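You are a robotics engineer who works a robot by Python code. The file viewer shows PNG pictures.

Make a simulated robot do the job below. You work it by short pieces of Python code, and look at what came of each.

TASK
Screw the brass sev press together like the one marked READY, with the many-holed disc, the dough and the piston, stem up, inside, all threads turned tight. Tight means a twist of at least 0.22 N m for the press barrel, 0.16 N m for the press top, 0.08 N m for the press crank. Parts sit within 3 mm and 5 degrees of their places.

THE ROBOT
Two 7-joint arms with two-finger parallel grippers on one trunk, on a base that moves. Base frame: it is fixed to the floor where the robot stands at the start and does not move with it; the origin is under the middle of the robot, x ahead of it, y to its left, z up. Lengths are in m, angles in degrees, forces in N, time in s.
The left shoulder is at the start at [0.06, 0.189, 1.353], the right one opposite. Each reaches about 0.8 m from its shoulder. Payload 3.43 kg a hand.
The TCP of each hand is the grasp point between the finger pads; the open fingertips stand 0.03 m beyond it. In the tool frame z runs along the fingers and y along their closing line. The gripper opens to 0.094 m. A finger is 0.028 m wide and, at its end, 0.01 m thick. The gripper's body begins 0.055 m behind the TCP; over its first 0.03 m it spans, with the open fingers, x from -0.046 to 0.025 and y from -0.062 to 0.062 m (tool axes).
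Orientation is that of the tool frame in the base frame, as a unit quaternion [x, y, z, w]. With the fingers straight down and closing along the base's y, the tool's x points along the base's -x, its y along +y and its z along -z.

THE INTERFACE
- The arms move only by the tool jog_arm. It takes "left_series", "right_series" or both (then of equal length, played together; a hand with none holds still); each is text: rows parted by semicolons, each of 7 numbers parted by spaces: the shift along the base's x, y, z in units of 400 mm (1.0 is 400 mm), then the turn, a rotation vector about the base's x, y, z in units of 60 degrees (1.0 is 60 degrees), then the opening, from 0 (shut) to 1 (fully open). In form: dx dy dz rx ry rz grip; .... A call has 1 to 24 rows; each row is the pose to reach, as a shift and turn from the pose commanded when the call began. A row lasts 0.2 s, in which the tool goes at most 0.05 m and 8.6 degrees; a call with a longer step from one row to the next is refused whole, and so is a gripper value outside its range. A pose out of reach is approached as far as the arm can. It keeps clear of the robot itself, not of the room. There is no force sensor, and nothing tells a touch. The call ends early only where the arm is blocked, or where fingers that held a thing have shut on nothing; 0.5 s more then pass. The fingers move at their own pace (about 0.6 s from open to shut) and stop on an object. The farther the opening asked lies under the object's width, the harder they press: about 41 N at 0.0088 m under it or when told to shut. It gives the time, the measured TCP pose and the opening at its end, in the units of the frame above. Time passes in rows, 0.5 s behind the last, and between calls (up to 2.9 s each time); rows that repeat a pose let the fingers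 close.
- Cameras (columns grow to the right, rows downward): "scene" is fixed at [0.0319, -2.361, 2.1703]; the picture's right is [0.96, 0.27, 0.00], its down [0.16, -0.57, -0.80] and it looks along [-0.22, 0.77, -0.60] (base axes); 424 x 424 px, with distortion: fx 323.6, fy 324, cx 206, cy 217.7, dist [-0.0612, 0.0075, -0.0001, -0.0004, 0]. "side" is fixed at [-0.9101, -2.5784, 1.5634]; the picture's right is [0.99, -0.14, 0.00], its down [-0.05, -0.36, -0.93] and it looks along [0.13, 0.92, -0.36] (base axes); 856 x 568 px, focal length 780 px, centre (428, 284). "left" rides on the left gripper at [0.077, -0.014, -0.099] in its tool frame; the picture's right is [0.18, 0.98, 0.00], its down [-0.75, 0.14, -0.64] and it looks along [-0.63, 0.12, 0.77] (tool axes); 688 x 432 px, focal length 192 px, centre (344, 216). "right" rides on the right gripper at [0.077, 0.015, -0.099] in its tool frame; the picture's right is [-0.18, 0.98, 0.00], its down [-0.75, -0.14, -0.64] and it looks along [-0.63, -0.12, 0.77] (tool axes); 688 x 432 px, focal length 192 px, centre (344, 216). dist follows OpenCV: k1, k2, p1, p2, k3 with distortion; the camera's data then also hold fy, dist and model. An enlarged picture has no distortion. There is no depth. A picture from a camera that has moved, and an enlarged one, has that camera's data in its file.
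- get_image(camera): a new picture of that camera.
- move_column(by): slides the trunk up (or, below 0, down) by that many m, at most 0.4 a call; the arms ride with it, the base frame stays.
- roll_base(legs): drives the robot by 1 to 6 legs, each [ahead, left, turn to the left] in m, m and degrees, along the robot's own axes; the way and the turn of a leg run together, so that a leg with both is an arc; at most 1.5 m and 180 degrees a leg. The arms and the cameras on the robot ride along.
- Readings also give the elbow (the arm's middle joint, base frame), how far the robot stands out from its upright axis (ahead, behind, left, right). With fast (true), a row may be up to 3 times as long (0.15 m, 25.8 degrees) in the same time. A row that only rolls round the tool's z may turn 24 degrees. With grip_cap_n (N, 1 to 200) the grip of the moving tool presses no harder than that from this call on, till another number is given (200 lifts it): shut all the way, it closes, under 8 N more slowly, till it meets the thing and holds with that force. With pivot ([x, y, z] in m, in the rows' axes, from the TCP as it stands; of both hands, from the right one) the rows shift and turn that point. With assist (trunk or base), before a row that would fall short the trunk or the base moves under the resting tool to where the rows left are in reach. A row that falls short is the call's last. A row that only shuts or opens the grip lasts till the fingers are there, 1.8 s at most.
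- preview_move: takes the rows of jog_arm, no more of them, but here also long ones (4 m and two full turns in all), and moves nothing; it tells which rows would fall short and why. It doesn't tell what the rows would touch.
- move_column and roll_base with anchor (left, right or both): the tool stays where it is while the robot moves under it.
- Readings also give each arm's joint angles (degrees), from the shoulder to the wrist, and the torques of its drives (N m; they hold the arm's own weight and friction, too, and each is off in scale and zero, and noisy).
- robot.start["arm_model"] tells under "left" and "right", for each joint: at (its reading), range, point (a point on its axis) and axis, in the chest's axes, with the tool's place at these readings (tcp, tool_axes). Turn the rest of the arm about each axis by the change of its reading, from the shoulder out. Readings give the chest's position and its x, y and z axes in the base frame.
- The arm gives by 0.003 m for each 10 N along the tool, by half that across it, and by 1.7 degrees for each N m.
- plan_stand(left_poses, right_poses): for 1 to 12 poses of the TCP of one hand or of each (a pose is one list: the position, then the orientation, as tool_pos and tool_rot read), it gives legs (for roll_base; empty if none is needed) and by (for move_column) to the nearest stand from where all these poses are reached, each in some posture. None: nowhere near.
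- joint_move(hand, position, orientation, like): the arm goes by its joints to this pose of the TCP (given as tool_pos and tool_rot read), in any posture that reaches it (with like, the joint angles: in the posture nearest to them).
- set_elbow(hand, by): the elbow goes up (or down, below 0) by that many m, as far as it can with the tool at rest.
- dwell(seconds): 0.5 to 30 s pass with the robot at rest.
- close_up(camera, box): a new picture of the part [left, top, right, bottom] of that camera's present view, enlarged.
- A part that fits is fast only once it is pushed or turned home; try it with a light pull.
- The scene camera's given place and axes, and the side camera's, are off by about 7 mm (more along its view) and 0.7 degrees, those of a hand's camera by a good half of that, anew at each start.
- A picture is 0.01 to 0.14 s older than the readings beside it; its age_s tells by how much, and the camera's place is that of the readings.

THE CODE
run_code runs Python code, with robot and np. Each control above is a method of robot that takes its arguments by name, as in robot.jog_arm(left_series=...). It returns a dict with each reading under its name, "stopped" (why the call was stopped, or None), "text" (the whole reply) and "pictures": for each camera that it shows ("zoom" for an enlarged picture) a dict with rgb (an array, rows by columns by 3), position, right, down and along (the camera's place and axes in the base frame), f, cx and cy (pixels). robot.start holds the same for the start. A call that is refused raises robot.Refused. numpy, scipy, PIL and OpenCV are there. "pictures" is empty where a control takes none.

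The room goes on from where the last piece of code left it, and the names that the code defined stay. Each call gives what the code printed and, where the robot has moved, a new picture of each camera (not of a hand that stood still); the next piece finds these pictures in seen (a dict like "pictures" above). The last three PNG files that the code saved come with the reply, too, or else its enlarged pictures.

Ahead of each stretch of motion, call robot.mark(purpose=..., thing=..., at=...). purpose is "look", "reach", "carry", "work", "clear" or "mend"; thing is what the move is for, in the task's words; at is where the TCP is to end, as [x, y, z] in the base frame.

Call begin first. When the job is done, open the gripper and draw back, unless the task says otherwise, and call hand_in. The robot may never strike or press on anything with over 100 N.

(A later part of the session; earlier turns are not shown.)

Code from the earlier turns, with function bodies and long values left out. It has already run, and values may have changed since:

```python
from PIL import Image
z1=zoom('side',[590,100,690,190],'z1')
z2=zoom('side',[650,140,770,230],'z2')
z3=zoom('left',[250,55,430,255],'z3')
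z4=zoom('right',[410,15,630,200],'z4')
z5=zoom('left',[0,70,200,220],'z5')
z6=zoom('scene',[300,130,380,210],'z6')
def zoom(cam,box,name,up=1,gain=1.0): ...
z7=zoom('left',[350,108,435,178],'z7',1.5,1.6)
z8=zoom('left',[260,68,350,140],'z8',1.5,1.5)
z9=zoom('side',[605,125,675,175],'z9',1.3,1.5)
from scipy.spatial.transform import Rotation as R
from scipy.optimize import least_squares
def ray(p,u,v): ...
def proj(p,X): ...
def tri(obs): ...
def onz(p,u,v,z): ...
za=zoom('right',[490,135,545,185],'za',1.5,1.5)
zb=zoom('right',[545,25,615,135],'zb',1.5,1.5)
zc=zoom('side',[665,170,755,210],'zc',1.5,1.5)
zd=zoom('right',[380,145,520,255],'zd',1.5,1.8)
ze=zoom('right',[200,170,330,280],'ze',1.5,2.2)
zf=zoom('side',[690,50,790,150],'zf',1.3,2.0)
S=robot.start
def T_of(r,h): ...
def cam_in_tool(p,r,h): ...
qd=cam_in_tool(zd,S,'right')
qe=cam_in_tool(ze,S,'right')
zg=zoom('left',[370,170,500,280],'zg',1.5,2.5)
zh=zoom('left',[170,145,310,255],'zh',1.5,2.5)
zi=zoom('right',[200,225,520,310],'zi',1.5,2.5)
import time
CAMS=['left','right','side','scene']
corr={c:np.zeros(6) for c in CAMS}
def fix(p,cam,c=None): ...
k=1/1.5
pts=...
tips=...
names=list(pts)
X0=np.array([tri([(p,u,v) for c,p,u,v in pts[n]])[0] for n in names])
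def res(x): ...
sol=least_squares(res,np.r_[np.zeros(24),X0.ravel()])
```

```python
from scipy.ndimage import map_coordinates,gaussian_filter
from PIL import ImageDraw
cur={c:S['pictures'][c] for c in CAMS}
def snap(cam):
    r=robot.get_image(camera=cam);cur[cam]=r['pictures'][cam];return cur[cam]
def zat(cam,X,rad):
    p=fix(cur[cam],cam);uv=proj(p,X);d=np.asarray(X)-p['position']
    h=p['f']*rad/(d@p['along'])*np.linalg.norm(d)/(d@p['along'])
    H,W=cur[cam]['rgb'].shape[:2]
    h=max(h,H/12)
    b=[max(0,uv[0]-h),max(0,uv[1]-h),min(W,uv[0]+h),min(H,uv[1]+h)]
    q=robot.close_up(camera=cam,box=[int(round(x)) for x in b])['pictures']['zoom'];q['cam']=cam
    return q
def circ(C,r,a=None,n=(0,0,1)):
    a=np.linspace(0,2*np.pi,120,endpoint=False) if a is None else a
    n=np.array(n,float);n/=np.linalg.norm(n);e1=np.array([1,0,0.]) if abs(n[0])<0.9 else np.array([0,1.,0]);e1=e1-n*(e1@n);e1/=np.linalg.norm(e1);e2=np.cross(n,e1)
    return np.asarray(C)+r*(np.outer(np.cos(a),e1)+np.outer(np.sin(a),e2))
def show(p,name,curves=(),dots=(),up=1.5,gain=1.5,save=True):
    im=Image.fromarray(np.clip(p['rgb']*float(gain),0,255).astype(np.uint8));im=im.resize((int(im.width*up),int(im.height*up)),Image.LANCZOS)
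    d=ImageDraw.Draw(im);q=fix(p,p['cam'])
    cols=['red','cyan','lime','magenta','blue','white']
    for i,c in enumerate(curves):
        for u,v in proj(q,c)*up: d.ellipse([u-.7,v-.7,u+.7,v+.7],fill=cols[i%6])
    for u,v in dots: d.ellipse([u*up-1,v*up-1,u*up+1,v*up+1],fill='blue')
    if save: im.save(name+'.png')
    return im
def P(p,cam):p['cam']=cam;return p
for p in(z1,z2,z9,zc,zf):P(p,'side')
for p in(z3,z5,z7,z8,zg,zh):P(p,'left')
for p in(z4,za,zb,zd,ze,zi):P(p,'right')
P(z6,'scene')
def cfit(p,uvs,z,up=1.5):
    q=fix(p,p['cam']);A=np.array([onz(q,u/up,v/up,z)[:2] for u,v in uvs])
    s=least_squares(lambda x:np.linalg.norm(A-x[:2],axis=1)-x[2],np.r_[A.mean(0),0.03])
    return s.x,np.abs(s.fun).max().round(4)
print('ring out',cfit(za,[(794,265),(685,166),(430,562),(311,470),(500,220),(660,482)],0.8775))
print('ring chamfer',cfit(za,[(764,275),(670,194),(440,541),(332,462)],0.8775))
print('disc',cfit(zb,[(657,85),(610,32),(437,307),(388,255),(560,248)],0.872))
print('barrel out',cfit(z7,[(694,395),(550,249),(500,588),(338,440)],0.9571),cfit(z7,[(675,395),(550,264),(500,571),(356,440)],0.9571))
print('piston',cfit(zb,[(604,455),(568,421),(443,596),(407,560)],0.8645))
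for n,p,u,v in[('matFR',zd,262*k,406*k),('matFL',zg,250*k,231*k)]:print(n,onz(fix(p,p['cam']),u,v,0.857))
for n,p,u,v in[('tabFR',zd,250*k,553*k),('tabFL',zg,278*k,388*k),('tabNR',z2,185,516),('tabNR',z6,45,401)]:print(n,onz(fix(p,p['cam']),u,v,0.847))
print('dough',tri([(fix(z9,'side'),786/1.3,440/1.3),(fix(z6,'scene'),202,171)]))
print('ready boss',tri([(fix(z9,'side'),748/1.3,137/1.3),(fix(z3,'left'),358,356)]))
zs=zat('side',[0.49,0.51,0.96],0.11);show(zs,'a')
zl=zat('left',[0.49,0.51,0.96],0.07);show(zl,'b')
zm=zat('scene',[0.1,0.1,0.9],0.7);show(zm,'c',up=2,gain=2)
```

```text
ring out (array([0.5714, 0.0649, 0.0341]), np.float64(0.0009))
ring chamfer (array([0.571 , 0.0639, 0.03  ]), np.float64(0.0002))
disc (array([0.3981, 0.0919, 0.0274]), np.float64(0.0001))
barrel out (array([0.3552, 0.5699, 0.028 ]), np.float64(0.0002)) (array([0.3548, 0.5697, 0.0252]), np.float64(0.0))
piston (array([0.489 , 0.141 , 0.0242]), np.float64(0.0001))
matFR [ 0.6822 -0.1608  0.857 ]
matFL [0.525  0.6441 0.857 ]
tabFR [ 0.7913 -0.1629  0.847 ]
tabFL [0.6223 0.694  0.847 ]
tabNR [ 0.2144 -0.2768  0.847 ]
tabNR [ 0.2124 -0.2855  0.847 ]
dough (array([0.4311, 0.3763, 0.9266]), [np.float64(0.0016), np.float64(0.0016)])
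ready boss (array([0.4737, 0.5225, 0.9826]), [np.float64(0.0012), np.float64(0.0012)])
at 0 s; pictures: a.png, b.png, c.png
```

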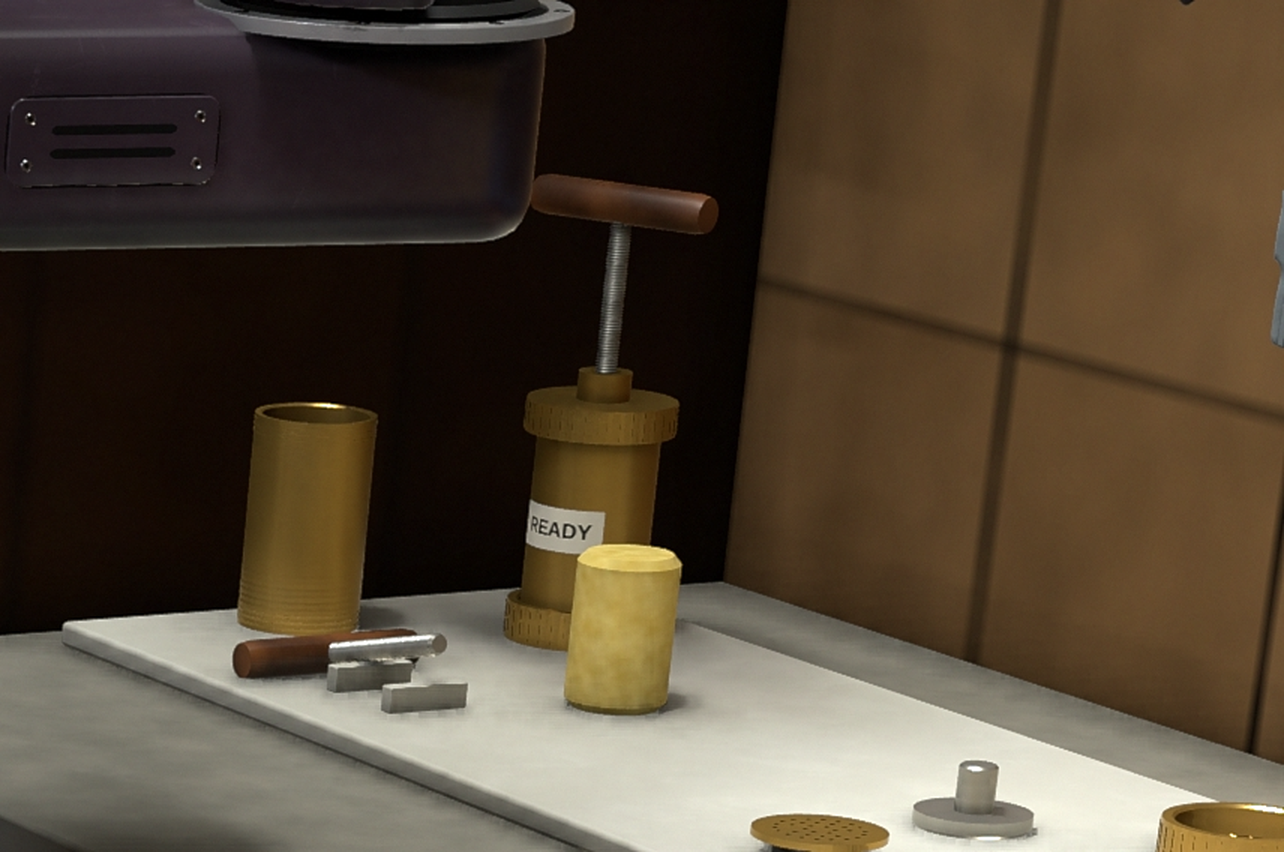

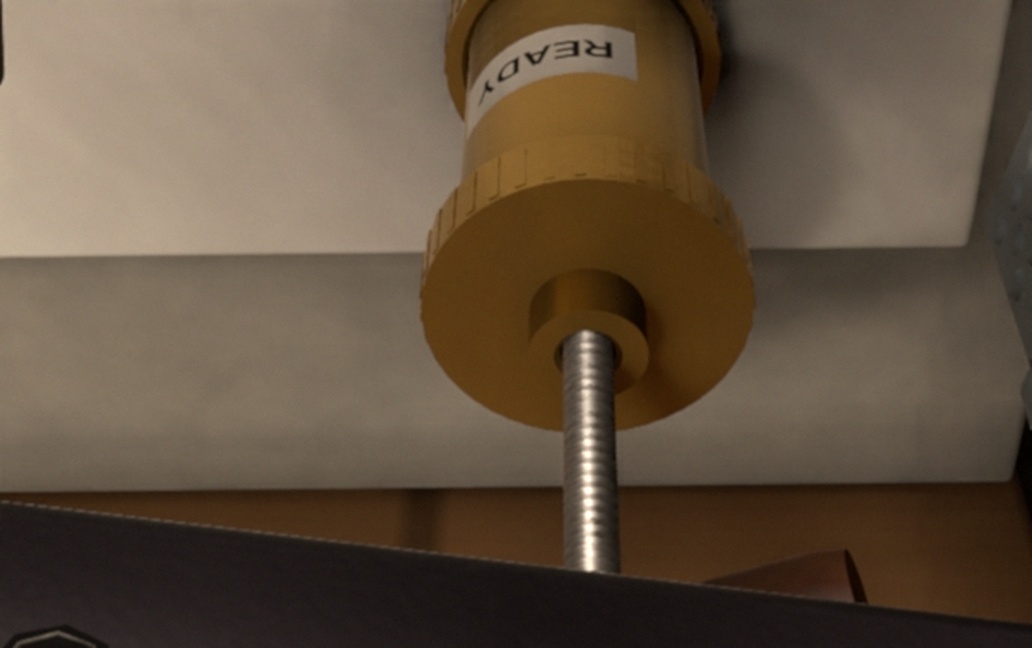

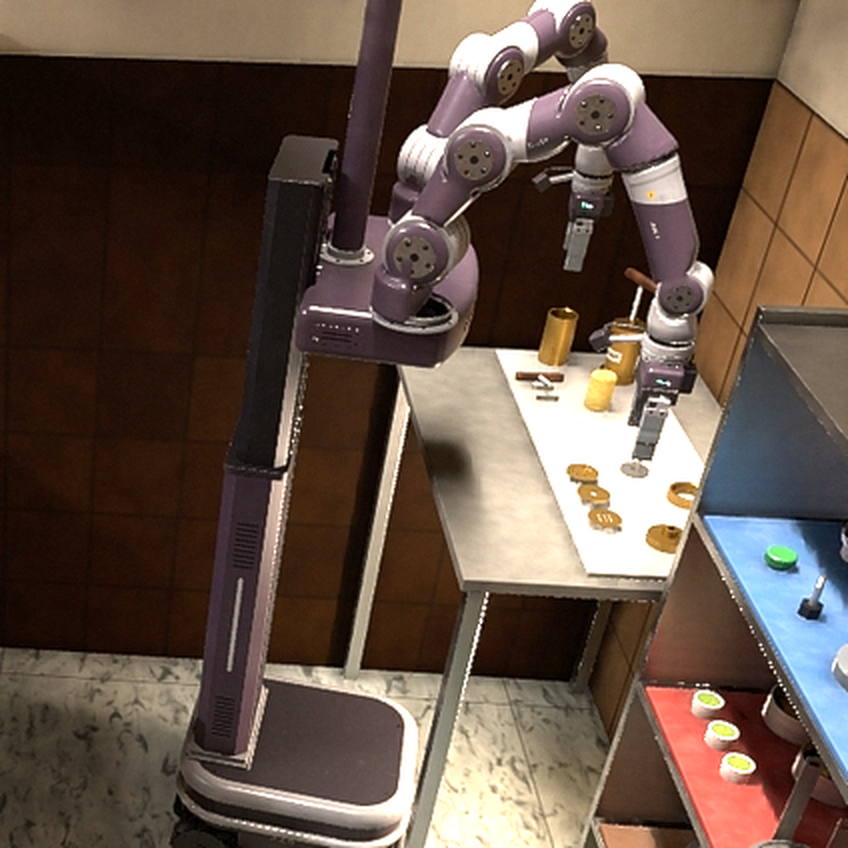

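```python
def onaxis(p,u,v,xy,up=1.5):
    o,d=ray(fix(p,p['cam']),u/up,v/up);t=((np.array(xy)-o[:2])@d[:2])/(d[:2]@d[:2]);return o+t*d
for n,u,v in[('handle',625,203),('boss',606,372),('top',602,400),('top low',601,432),('ring top',581,603),('ring bot',579,635)]:
    print(n,onaxis(zs,u,v,[0.4737,0.5225]))
for n,u,v in[('dough top',630,553),('dough bot',616,704),('l',571,625),('r',674,630)]: print(n,onaxis(zs,u,v,[0.4311,0.3763]))
for n,u,v in[('stem top',978,765),('plate top',973,808),('plate bot',972,823),('l',957,785),('r',997,787)]: print(n,onaxis(zs,u,v,[0.489,0.141]))
for n,u,v in[('ring top',850,349),('ring bot',846,412)]: print(n,onaxis(zc,u,v,[0.571,0.064]))
for n,u,v in[('boss',1000,461),('top',991,513),('bot',986,572)]: print(n,onaxis(zc,u,v,[0.528,-0.089]))
print('handle near end',tri([(fix(z8,'left'),707*k,57*k),(fix(zs,'side'),241*k,660*k)]))
print('handle far end',onz(fix(z8,'left'),738*k,604*k,0.867))
print('shaft root',tri([(fix(z8,'left'),681*k,360*k),(fix(zs,'side'),337*k,651*k)]))
AM=S['arm_model']
def fk(h,q,chest=None,full=False):
    m=AM[h];pts=np.array(m['point']);ax=np.array(m['axis']);Rt=np.eye(3);t=np.zeros(3);P_=[];A_=[]
    for i in range(7):
        p=Rt@pts[i]+t;a=Rt@ax[i];a/=np.linalg.norm(a);P_.append(p);A_.append(a)
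        Ri=R.from_rotvec(a*np.radians(q[i]-m['at'][i])).as_matrix()
        Rt=Ri@Rt;t=Ri@(t-p)+p
    X=Rt@np.array(m['tcp'])+t;M=Rt@np.array(m['tool_axes']).T
    cp,cR=chest if chest is not None else CH
    if full: return cp+cR@X,R.from_matrix(cR@M),np.array(P_)@cR.T+cp,np.array(A_)@cR.T
    return cp+cR@X,R.from_matrix(cR@M)
def chest_of(r):return np.array(r['chest position']),np.array(r['chest axes']).T
CH=chest_of(S)
for h in('left','right'):
    X,Rt=fk(h,S[h+'_joint angles']);print(X,Rt.as_quat(),S[h+'_tool_pos'])
def ik(h,X,Rt,q0,chest=None,w=1e-4):
    rg=np.array(AM[h]['range']);q=np.array(q0,float)
    for it in range(150):
        Y,Ry,Pj,Aj=fk(h,q,chest,True)
        e=np.r_[X-Y,0.3*(Rt*Ry.inv()).as_rotvec()]
        if np.linalg.norm(e)<1e-5:break
        J=np.vstack([np.cross(Aj,Y-Pj).T,0.3*Aj.T])
        for _ in range(3):
            dq=np.degrees(J.T@np.linalg.solve(J@J.T+w*np.eye(6),e))
            bad=((q<=rg[:,0]+1e-6)&(dq<0))|((q>=rg[:,1]-1e-6)&(dq>0))
            if not bad.any():break
            J[:,bad]=0
        dq*=min(1,15/max(1e-9,np.abs(dq).max()))
        q=np.clip(q+dq,rg[:,0],rg[:,1])
    return q,np.linalg.norm(e)
def ori(yaw,pitch):
    # approach heading yaw, pitch below the horizontal, camera side up (at 90: tool x along heading)
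    y,p=np.radians([yaw,pitch]);hd=np.array([np.cos(y),np.sin(y),0]);up=np.array([0,0,1.])
    z=hd*np.cos(p)-up*np.sin(p);x=hd*np.sin(p)+up*np.cos(p)
    return R.from_matrix(np.stack([x,np.cross(z,x),z],1))
print(ori(180,90).as_quat())
```

```text
handle [0.475  0.5219 1.0603]
boss [0.4747 0.5221 0.9826]
top [0.4743 0.5222 0.9695]
top low [0.4753 0.5218 0.9547]
ring top [0.4747 0.522  0.8741]
ring bot [0.4753 0.5218 0.8589]
dough top [0.4305 0.3766 0.9284]
dough bot [0.4315 0.3761 0.8598]
l [0.4103 0.3855 0.8944]
r [0.451  0.3671 0.8951]
stem top [0.4883 0.1413 0.8852]
plate top [0.4885 0.1412 0.8668]
plate bot [0.4889 0.1411 0.8604]
l [0.4818 0.1447 0.8761]
r [0.496  0.1374 0.8766]
ring top [0.5701 0.0645 0.8773]
ring bot [0.5712 0.0639 0.8607]
boss [ 0.5279 -0.089   0.8876]
top [ 0.5277 -0.0888  0.8745]
bot [ 0.5284 -0.0893  0.8597]
handle near end (array([0.284 , 0.4557, 0.8662]), [np.float64(0.0001), np.float64(0.0001)])
handle far end [0.3726 0.4731 0.867 ]
shaft root (array([0.3302, 0.4567, 0.869 ]), [np.float64(0.0), np.float64(0.0)])
[0.3339 0.4885 1.1342] [ 0.  1.  0. -0.] [0.3352, 0.49, 1.1331]
[ 0.4053 -0.2768  1.159 ] [-0.  1.  0. -0.] [0.4069, -0.2765, 1.1578]
[ 0.  1.  0. -0.]
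at 0 s; pictures: none, as the robot has not moved
```

```python
def box_edges(lo,hi,n=25):
    out=[];t=np.linspace(0,1,n)[:,None]
    import itertools
    C=[np.array([(lo,hi)[b[i]][i] for i in range(3)]) for b in itertools.product((0,1),repeat=3)]
    for a in range(8):
        for b in range(a):
            if bin(a^b).count('1')==1: out.append(C[a]*(1-t)+C[b]*t)
    return np.vstack(out)
t,Rt=T_of(S,'right')
cv=[t+Rt.apply(box_edges([-.046,-.062,-.085],[.025,.062,-.055])),t+Rt.apply(box_edges([-.014,-.047,0],[.014,.047,.03])),t+Rt.apply(box_edges([.076,.014,-.1],[.078,.016,-.098])),t+Rt.apply(circ([0,0,-.135],.04))]
a=zat('side',t+[0,0,0.09],0.13);show(a,'a',cv,gain=2)
b=zat('scene',t+[0,0,0.09],0.13);show(b,'b',cv,up=2.5,gain=2)
c=zat('side',[0.1,-0.1,1.2],0.35);show(c,'c',[box_edges([0,-.25,1.15],[.13,.25,1.25])],gain=2)
```

```text
at 0 s; pictures: a.png, b.png, c.png
```

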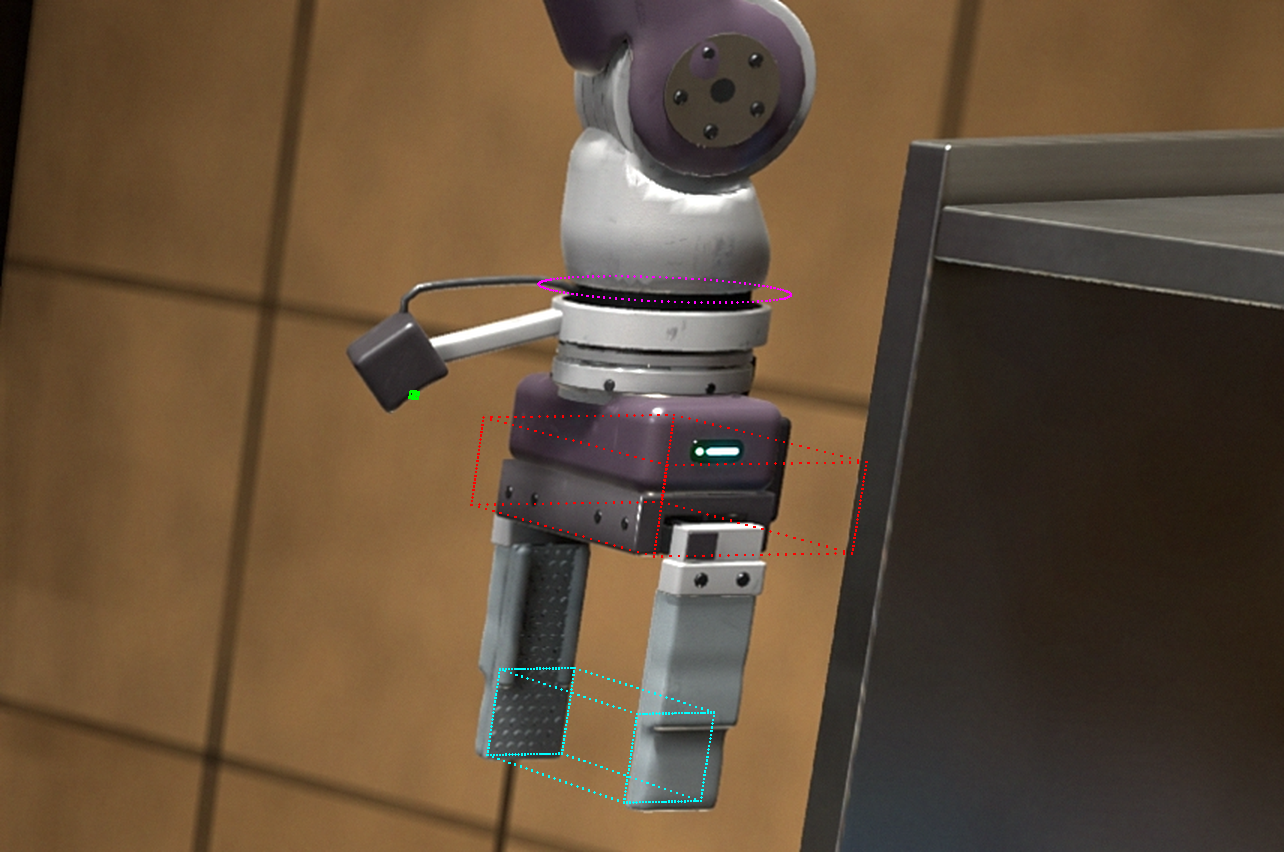

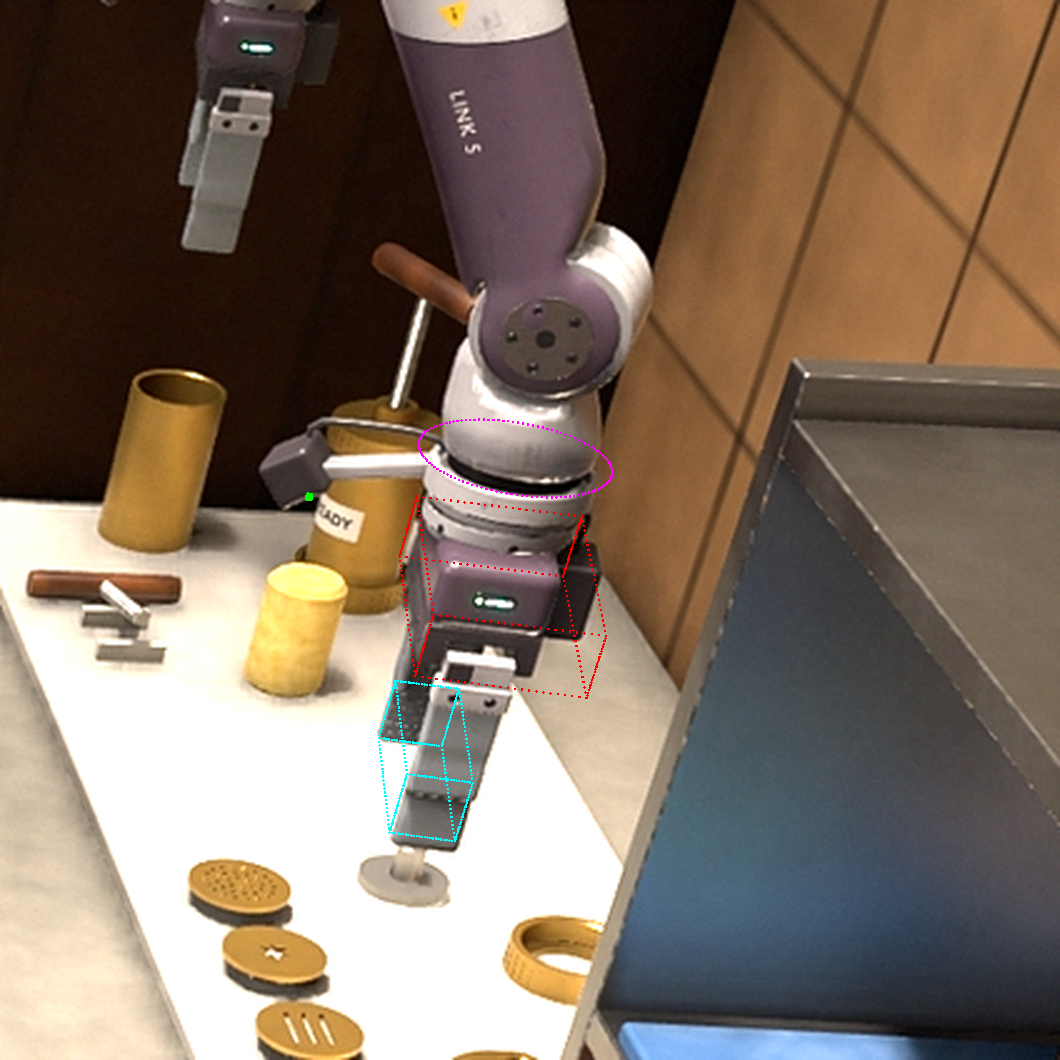

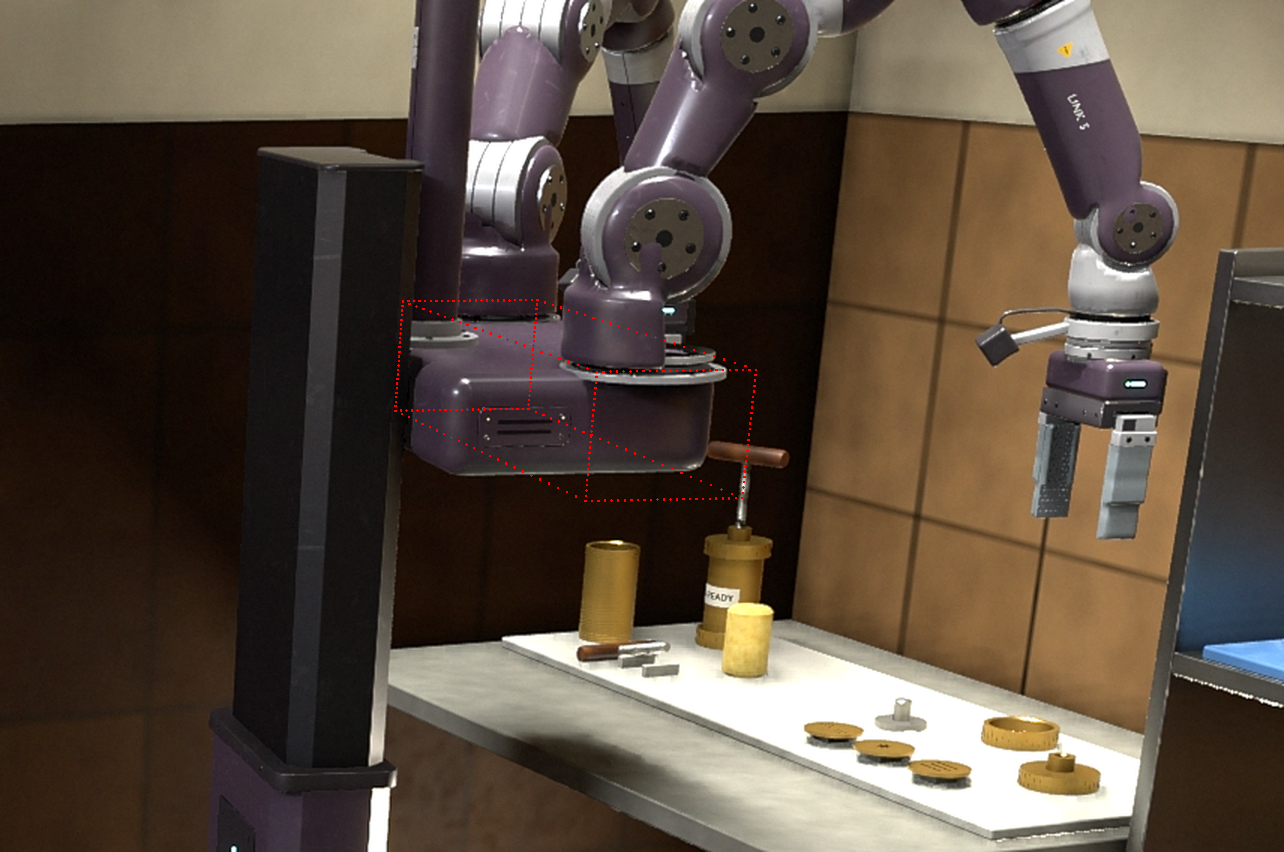

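```python
TH=11.1
def tf(u,v):
    c,s=np.cos(np.radians(TH)),np.sin(np.radians(TH));return np.array([u*c-v*s,u*s+v*c])
def mkchest(x,y,hd,z):return np.array([x,y,z]),R.from_euler('z',hd,degrees=True).as_matrix()
MZ=0.859
def holdpose(C,yaw,pitch,zc=0.02,clear=0.002):
    Rt=ori(yaw,pitch);p=np.r_[C[:2],0]-Rt.apply([-0.014,0,zc]);p[2]=MZ+clear-Rt.apply([-0.014,0,0.03])[2];return p,Rt
rng=np.random.default_rng(0)
def sols(h,X,Rt,ch,n=14):
    rg=np.array(AM[h]['range']);out=[]
    for i in range(n):
        q0=rng.uniform(rg[:,0],rg[:,1]);q0[0]=0;q0[4]*=0.4
        q,e=ik(h,X,Rt,q0,ch)
        if e<1e-4:out.append(q)
    out.sort(key=lambda q:-np.minimum(q-rg[:,0],rg[:,1]-q).min())
    return out
RING=np.array([0.571,0.064])
print('post',tri([(fix(zf,'side'),842/1.3,103/1.3),(fix(zm,'scene'),760/2,310/2)]))
t0=time.time()
for b in[(0.08,0.08,5),(0.08,0.13,5)]:
  ch=mkchest(*b,1.25)
  for yaw in(30,40,50):
    s=sols('right',*holdpose(RING,yaw,23),ch,8);print(b,yaw,[q.round(0) for q in s[:2]])
print(time.time()-t0)
```

```text
post (array([ 0.512 , -0.2571,  1.3373]), [np.float64(0.0006), np.float64(0.0006)])
(0.08, 0.08, 5) 30 []
(0.08, 0.08, 5) 40 [array([ -3.,  83.,   7., 108., -29., -83., 170.]), array([ -3.,  73.,  28.,  95., -29., -80., 172.])]
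(0.08, 0.08, 5) 50 [array([   2.,   46.,   90.,   33.,  -52.,  -60., -170.]), array([   2.,   46.,   88.,   35.,  -51.,  -60., -171.])]
(0.08, 0.13, 5) 30 [array([  1.,  87.,   3., 114., -24., -88., 170.]), array([  1.,  86.,   4., 114., -24., -88., 170.])]
(0.08, 0.13, 5) 40 [array([  8.,  96., -17., 121., -39., -82., 167.]), array([  8.,  75.,  23.,  99., -39., -79., 169.])]
(0.08, 0.13, 5) 50 [array([ 12.,  91., -10., 113., -53., -75., 168.]), array([  12.,   46.,   91.,   31.,  -63.,  -61., -168.])]
0.9486410617828369
at 0 s; pictures: none, as the robot has not moved
```

```python
ch=mkchest(0.11,0.06,0,1.28)
def chk(n,h,X,Rt):
    s=sols(h,np.array(X,float),Rt,ch,10);print(n,[q.round(0) for q in s[:2]])
chk('hold ring','right',*holdpose(RING,97,22,0.022))
chk('disc','right',[0.398,0.092,0.9],ori(180,90))
chk('disc in','right',[*RING,0.91],ori(90,90))
chk('crank R','right',[*RING,1.12],ori(180,90))
chk('barrel','left',[0.355,0.57,0.965],ori(230,90))
chk('barrel in','left',[*RING,1.06],ori(160,90))
chk('L hold','left',[0.567,0.08,0.92],ori(-75,10))
chk('L crank','left',[0.567,0.08,1.02],ori(-75,0))
chk('L crank pick','left',[0.337,0.42,0.9],ori(101,76))
a=zat('scene',[0.15,-0.1,0.15],0.5);show(a,'a',[box_edges([-.23,-.22,0.1],[.25,.22,0.25])],up=2,gain=2)
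b=zat('scene',[0.4,0.7,0.9],0.6);show(b,'b',[np.linspace([0.6223,0.694,0.85],[0.6223,0.694,1.6],50)],up=2,gain=3)
c=zat('side',[0.3,0.6,0.5],0.7);show(c,'c',[np.linspace([0.6223,0.694,0.85],[0.6223,0.694,1.6],50),np.linspace([*tf(-1,.56),0],[*tf(.74,.56),0],100)],gain=3)
```

```text
hold ring [array([   1.,   94.,    6.,   61., -105.,  -72., -161.]), array([   1.,   84.,   56.,    3., -110.,  -78., -142.])]
disc [array([-44.,  42.,  45.,  89.,   0.,   4.,  44.]), array([-44.,  50.,  30., 100.,  34.,   0.,  10.])]
disc in [array([-26.,  73.,  -3.,  89.,  -0.,  22., 116.]), array([-26.,  79., -16.,  95.,  -0.,  22., 116.])]
crank R [array([-26.,  45.,  -7.,  99.,  -0.,  43.,  26.]), array([-26.,  43.,  -3.,  97.,  -0.,  44.,  26.])]
barrel [array([ 60.,  38.,  35.,  90.,  -0.,  17., -10.]), array([ 60.,  17.,  80.,  51.,  -0.,  32., -10.])]
barrel in [array([-25.,  51.,  -5., 100.,   0.,  35.,   4.]), array([-25.,  52.,  -8., 101.,   0.,  35.,   4.])]
L hold [array([   4.,   68.,   71.,   23.,  -83.,  -77., -161.]), array([   4.,   68.,   78.,   10.,  -84.,  -77., -156.])]
L crank [array([   5.,   47.,   88.,   21.,  -81.,  -86., -156.])]
L crank pick [array([  35.,   50.,   35.,  116.,   27.,  -30., -138.]), array([  35.,   33.,   60.,  100.,   36.,  -22., -148.])]
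at 0 s; pictures: a.png, b.png, c.png
```

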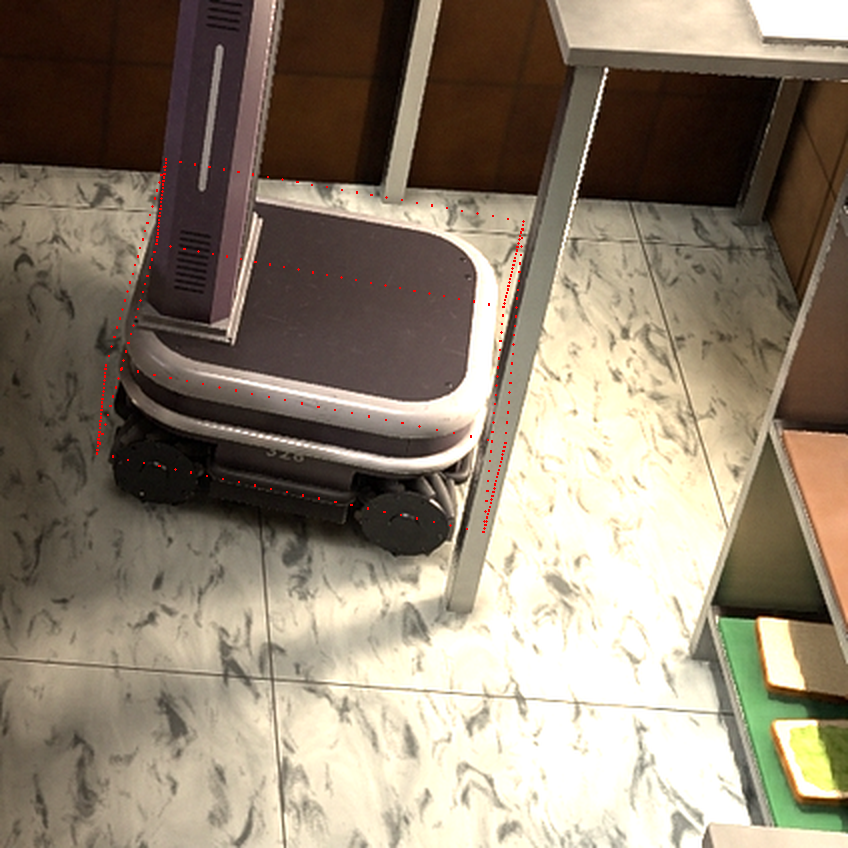

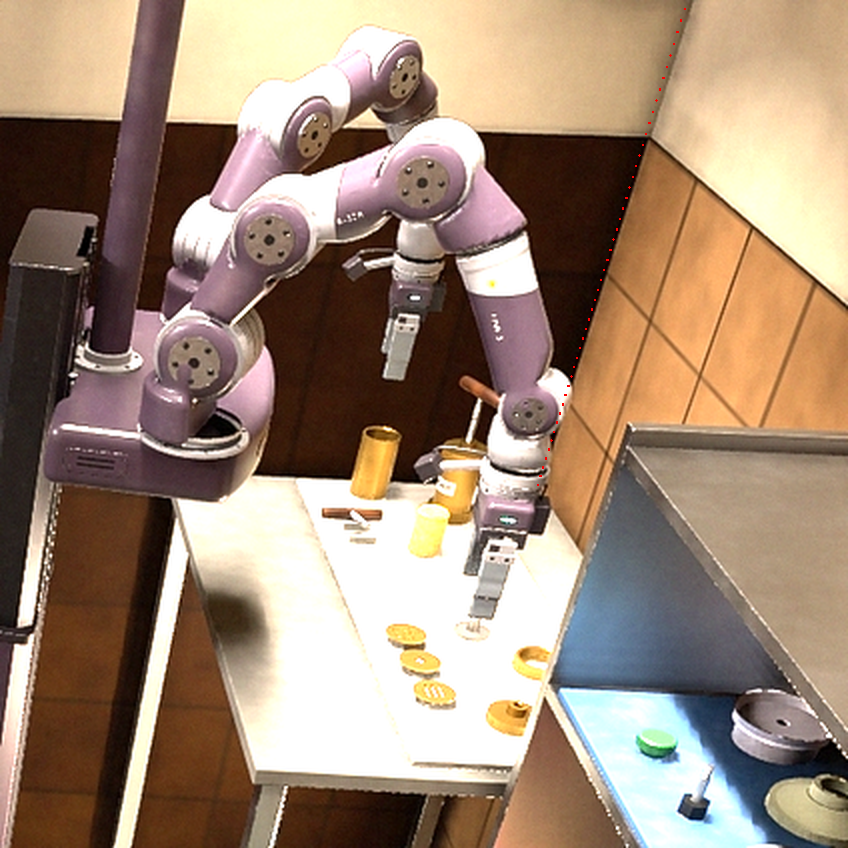

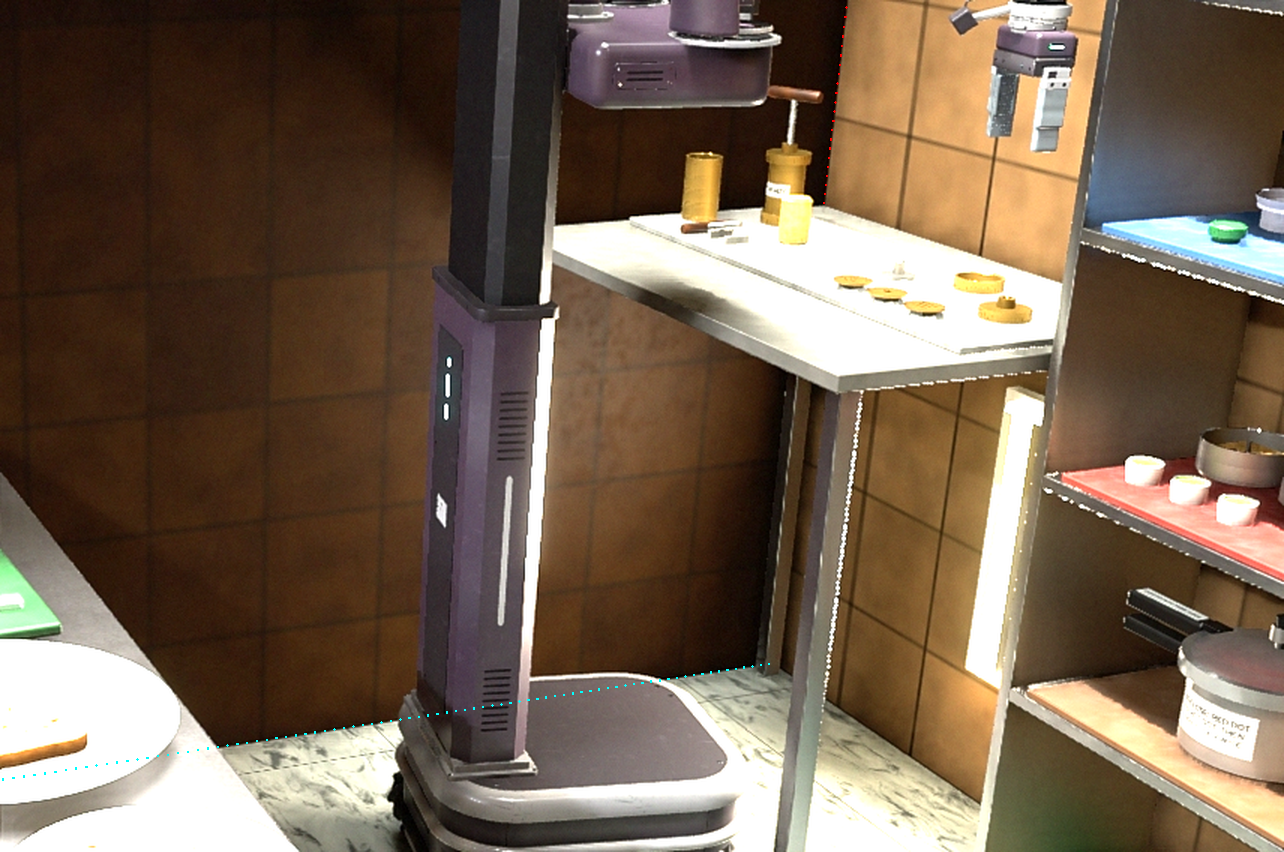

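```python
LOG=[]
def rep(r,hs=('left','right')):
    global last,CH
    last=r;CH=chest_of(r);LOG.append({k:v for k,v in r.items() if k!='pictures'})
    for c,p in r['pictures'].items():
        if c in cur:cur[c]=p
    print('t',r['time'],'stopped',r['stopped'])
    for h in hs:
        Rt=R.from_quat(r[h+'_tool_rot'])
        print(' ',h,r[h+'_tool_pos'],'z',Rt.apply([0,0,1]).round(3),'x',Rt.apply([1,0,0]).round(3),'w',r[h+'_width'],'\n    q',r[h+'_joint angles'],'tau',r[h+'_joint torques'])
robot.mark(purpose='reach',thing='many-holed disc',at=[0.398,0.092,0.898])
r=robot.roll_base(legs=[[0.11,0.06,0]],anchor='both');rep(r);print(r['text'])
if not r['stopped']:
    r=robot.move_column(by=-0.07);rep(r);print(r['chest position'],r['robot x, y, heading'])
```

```text
t 3.3 stopped None
  left [0.3345, 0.4887, 1.1327] z [-0.002  0.002 -1.   ] x [-1.     0.002  0.002] w 0.0941 
    q [55.4, 8.6, 42.4, 109.7, -0.1, 19.4, -55.4] tau [-0.44, -8.24, -8.15, -0.82, -0.15, 0.01, 0.14]
  right [0.4055, -0.2772, 1.1588] z [ 0.    -0.002 -1.   ] x [-1.  0.  0.] w 0.094 
    q [32.1, 8.6, 32.5, 119.0, -0.2, 19.9, -32.0] tau [0.4, -9.32, -6.56, -2.65, 0.13, 0.05, 0.09]
time: 3.3
left_tool_pos: [0.3345, 0.4887, 1.1327]
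left_tool_rot: [0.001, 1.0, 0.001, -0.001]
left_width: 0.0941
left_joint angles: [55.4, 8.6, 42.4, 109.7, -0.1, 19.4, -55.4]
left_joint torques: [-0.44, -8.24, -8.15, -0.82, -0.15, 0.01, 0.14]
left_elbow: [0.2662, 0.3869, 1.5814]
right_tool_pos: [0.4055, -0.2772, 1.1588]
right_tool_rot: [0.0, 1.0, -0.001, 0.0]
right_width: 0.094
right_joint angles: [32.1, 8.6, 32.5, 119.0, -0.2, 19.9, -32.0]
right_joint torques: [0.4, -9.32, -6.56, -2.65, 0.13, 0.05, 0.09]
right_elbow: [0.3037, -0.2106, 1.6074]
trunk travel left (down, up): [-0.925, 0.065]
robot x, y, heading: [0.1132, 0.0621, 0.2]
stands out: [0.35, 0.251, 0.49, 0.399]
chest position: [0.1102, 0.0595, 1.3524]
chest axes: [[1.0, 0.0, -0.0002], [0.0, 1.0, 0.0], [0.0002, 0.0, 1.0]]
t 4.7 stopped None
  left [0.3341, 0.4889, 1.0625] z [-0.002  0.002 -1.   ] x [-1.     0.002  0.002] w 0.0941 
    q [55.4, 8.6, 42.6, 109.6, -0.1, 19.3, -55.3] tau [-0.22, -8.2, -8.09, -1.15, -0.14, -0.12, 0.09]
  right [0.4059, -0.2775, 1.089] z [ 0.    -0.002 -1.   ] x [-1.  0.  0.] w 0.094 
    q [32.1, 8.6, 32.7, 118.8, -0.2, 19.9, -31.9] tau [0.96, -9.34, -6.27, -2.74, 0.21, -0.05, 0.04]
[0.1101, 0.0601, 1.2827] [0.1131, 0.0621, 0.2]
at 5 s; pictures: scene, right, left, side
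```

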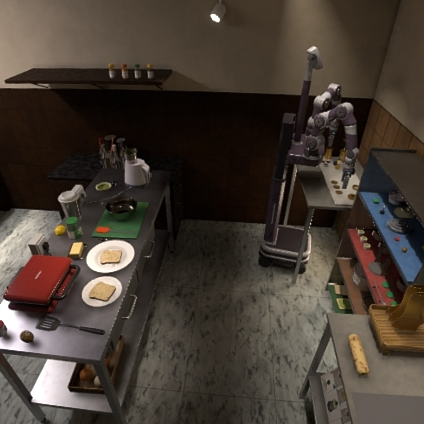

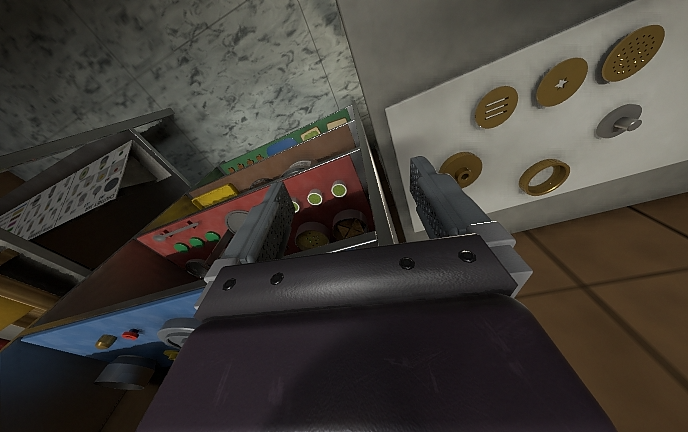

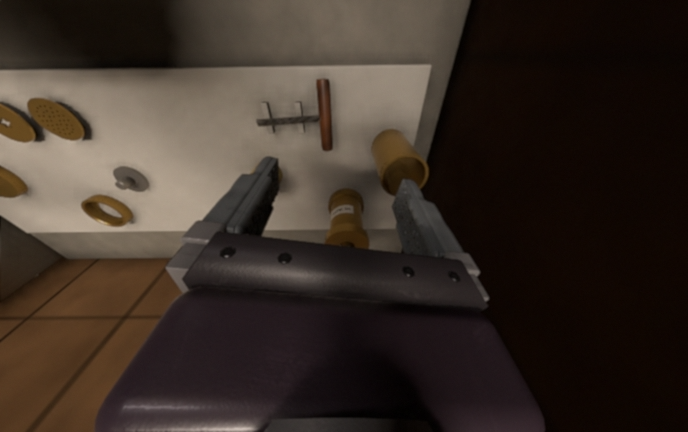

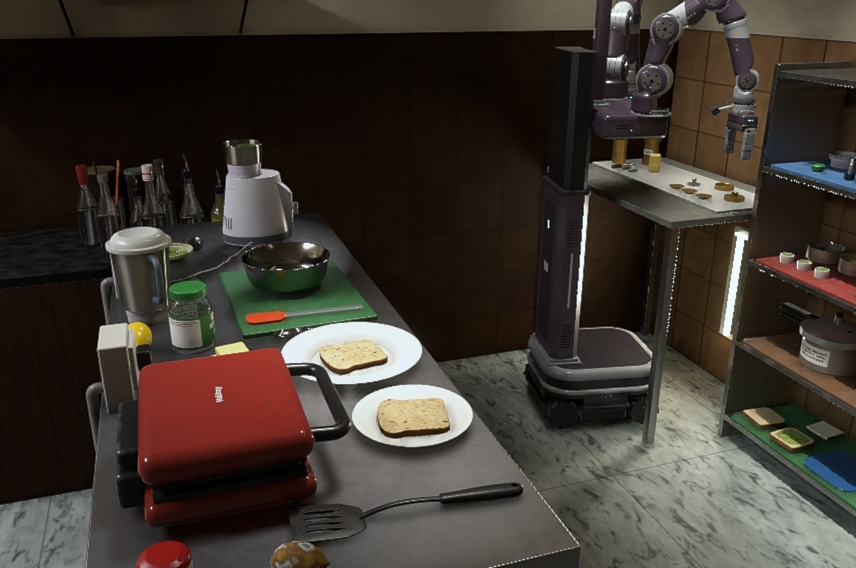

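```python
def camfk(r,h,p):
    X,Rt=fk(h,r[h+'_joint angles'],chest_of(r));return X,Rt.inv().apply(p['position']-X),Rt.inv().apply(p['along']),Rt.inv().apply(p['right'])
for h in('left','right'):
    for rr,p in((S,S['pictures'][h]),(last,seen[h])):
        q=cam_in_tool(p,rr,h);print(h,q['position'],q['along'],q['right'],'fk',*camfk(rr,h,p))
for c in CAMS:cur[c]=seen[c]
def edges(p,C,r,arcs=((0,360),),win=5,n=(0,0,1),mode='rgb',step=3,minmag=3):
    q=fix(p,p['cam']);a=np.radians(np.concatenate([np.arange(s,e,step) for s,e in arcs]))
    uv=proj(q,circ(C,r,a,n));uv2=proj(q,circ(C,r,a+1e-3,n));tn=uv2-uv;tn/=np.linalg.norm(tn,axis=1)[:,None];nn=tn[:,::-1]*[1,-1]
    im=gaussian_filter(p['rgb'].astype(float),(0.8,0.8,0));s=np.arange(-win,win+.01,0.25);out=[]
    H,W=im.shape[:2]
    for x,t_,n_ in zip(uv,tn,nn):
        if not(win+2<x[0]<W-win-2 and win+2<x[1]<H-win-2):continue
        pr=0
        for o in(-1,0,1):
            xy=x+o*t_+s[:,None]*n_-0.5
            pr=pr+np.stack([map_coordinates(im[...,c],[xy[:,1],xy[:,0]],order=1) for c in range(3)],1)/3
        if mode=='chroma':pr=(pr[:,[0]]-pr[:,[2]])
        g=gaussian_filter(np.linalg.norm(np.gradient(pr,0.25,axis=0),axis=1),2);i=g.argmax()
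        if 1<i<len(s)-2 and g[i]>minmag:out.append(x+s[i]*n_)
    return np.array(out).reshape(-1,2)
def cres(q,C,r,uv,n=(0,0,1)):
    n=np.array(n,float);n/=np.linalg.norm(n)
    def f(uv):
        d=q['along']+np.outer((uv[:,0]-q['cx'])/q['f'],q['right'])+np.outer((uv[:,1]-q['cy'])/q['f'],q['down'])
        X=q['position']+d*(((C-q['position'])@n)/(d@n))[:,None];return np.linalg.norm(X-C,axis=1)-r
    f0=f(uv);return f0/np.hypot((f(uv+[.1,0])-f0)*10,(f(uv+[0,.1])-f0)*10)
def fitc(p,C,r,arcs=((0,360),),wins=(8,4,2.5),freer=True,mode='rgb',freez=False):
    C=np.array(C,float);q=fix(p,p['cam'])
    for i,w in enumerate(wins):
        e=edges(p,C,r,arcs,w,mode=mode)
        fr=freer and i>0 and not freez; fz=freez and i>0
        s=least_squares(lambda x:cres(q,C+[x[0],x[1],x[2]*fz],r+x[2]*fr,e),np.zeros(3),loss='cauchy',f_scale=w/5,x_scale=1e-3)
        C=C+[s.x[0],s.x[1],s.x[2]*fz];r=r+s.x[2]*fr
    ok=np.abs(s.fun)<1.0
    return dict(C=C,r=r,e=e[ok],n=(int(ok.sum()),len(e)),rms=s.fun[ok].std(),p=p)
def sheet(fs,name='a',cols=2,up=1.0,gain=1.5):
    ims=[show(f['p'],'',[circ(f['C'],f['r'])],f['e'],up=up*688/f['p']['rgb'].shape[1],gain=gain,save=False) for f in fs]
    w=ims[0].width;h=max(i.height for i in ims);o=Image.new('RGB',(w*cols,h*((len(ims)+cols-1)//cols)))
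    for i,im in enumerate(ims):o.paste(im,(w*(i%cols),h*(i//cols)))
    o.save(name+'.png')
CI={'disc':[np.array([0.398,0.092,0.872]),0.0274],'star':[np.array([0.414,0.0197,0.872]),0.0274],'ring':[np.array([0.571,0.064,0.8773]),0.0343],
'barrel':[np.array([0.355,0.5698,0.9571]),0.0252],'piston':[np.array([0.489,0.141,0.8655]),0.0242],'top':[np.array([0.528,-0.089,0.8745]),0.0343]}
OBS=[]
def meas(n,p=None,cam=None,rad=None,keep=True,shot=None,**kw):
    C,r_=CI[n]
    if p is None:p=zat(cam,C,rad or r_*1.25);p['shot']=len(LOG)
    f=fitc(p,C,r_,**kw);f['name']=n;print(n,p['cam'],f['C'],round(f['r'],4),f['n'],round(f['rms'],2))
    return f
for p in(za,zb,zd,z4,z5,z7,zc,zs):p['shot']=0
fs=[meas('disc',zb),meas('ring',za),meas('barrel',z7),meas('disc',z5),meas('ring',z5),meas('top',z5),meas('disc',zc,wins=(3,2,1.5)),meas('ring',zc,wins=(3,2,1.5))]
fs2=[meas('disc',cam='right'),meas('ring',cam='right'),meas('disc',cam='left'),meas('ring',cam='left'),meas('piston',cam='left'),meas('piston',cam='right')]
sheet(fs,'a');sheet(fs2,'b')
```

```text
left [ 0.0759 -0.0157 -0.0986] [-0.6314  0.1176  0.7665] [0.1874 0.9822 0.0035] fk [0.3339 0.4885 1.1342] [ 0.0744 -0.0142 -0.0976] [-0.6301  0.1179  0.7675] [0.1854 0.9826 0.0012]
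left [ 0.075  -0.0147 -0.0991] [-0.6322  0.1187  0.7657] [0.1865 0.9824 0.0015] fk [0.3333 0.4874 1.0639] [ 0.074  -0.0133 -0.0978] [-0.6314  0.1195  0.7662] [ 0.1844  0.9828 -0.0014]
right [ 0.0761  0.0142 -0.0997] [-0.6309 -0.1168  0.767 ] [-0.1835  0.983  -0.0014] fk [ 0.4053 -0.2768  1.159 ] [ 0.0745  0.0147 -0.0985] [-0.6309 -0.1184  0.7668] [-0.1835  0.983   0.0007]
right [ 0.0753  0.0155 -0.0992] [-0.6301 -0.1172  0.7676] [-0.1844  0.9828 -0.0014] fk [ 0.4048 -0.2781  1.0891] [ 0.0741  0.0163 -0.0992] [-0.6299 -0.1182  0.7676] [-0.1842  0.9828  0.0001]
disc right [0.3984 0.0923 0.872 ] 0.0274 (107, 111) 0.2
ring right [0.5713 0.0646 0.8773] 0.0339 (108, 112) 0.36
barrel left [0.3548 0.5695 0.9571] 0.0253 (92, 105) 0.34
disc left [0.3986 0.0921 0.872 ] 0.0275 (75, 80) 0.2
ring left [0.572  0.064  0.8773] 0.0339 (83, 84) 0.25
top left [ 0.5291 -0.0913  0.8745] 0.0341 (106, 114) 0.23
disc side [0.3976 0.0922 0.872 ] 0.0274 (100, 100) 0.24
ring side [0.5705 0.0644 0.8773] 0.0339 (69, 69) 0.33
disc right [0.3988 0.0935 0.872 ] 0.0274 (115, 117) 0.17
ring right [0.5715 0.0656 0.8773] 0.0339 (108, 117) 0.24
disc left [0.3987 0.0944 0.872 ] 0.0275 (113, 113) 0.16
ring left [0.5716 0.0662 0.8773] 0.034 (116, 119) 0.2
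piston left [0.4897 0.1409 0.8655] 0.0244 (103, 108) 0.17
piston right [0.4893 0.1413 0.8655] 0.0243 (106, 109) 0.28
at 5 s; pictures: a.png, b.png
```

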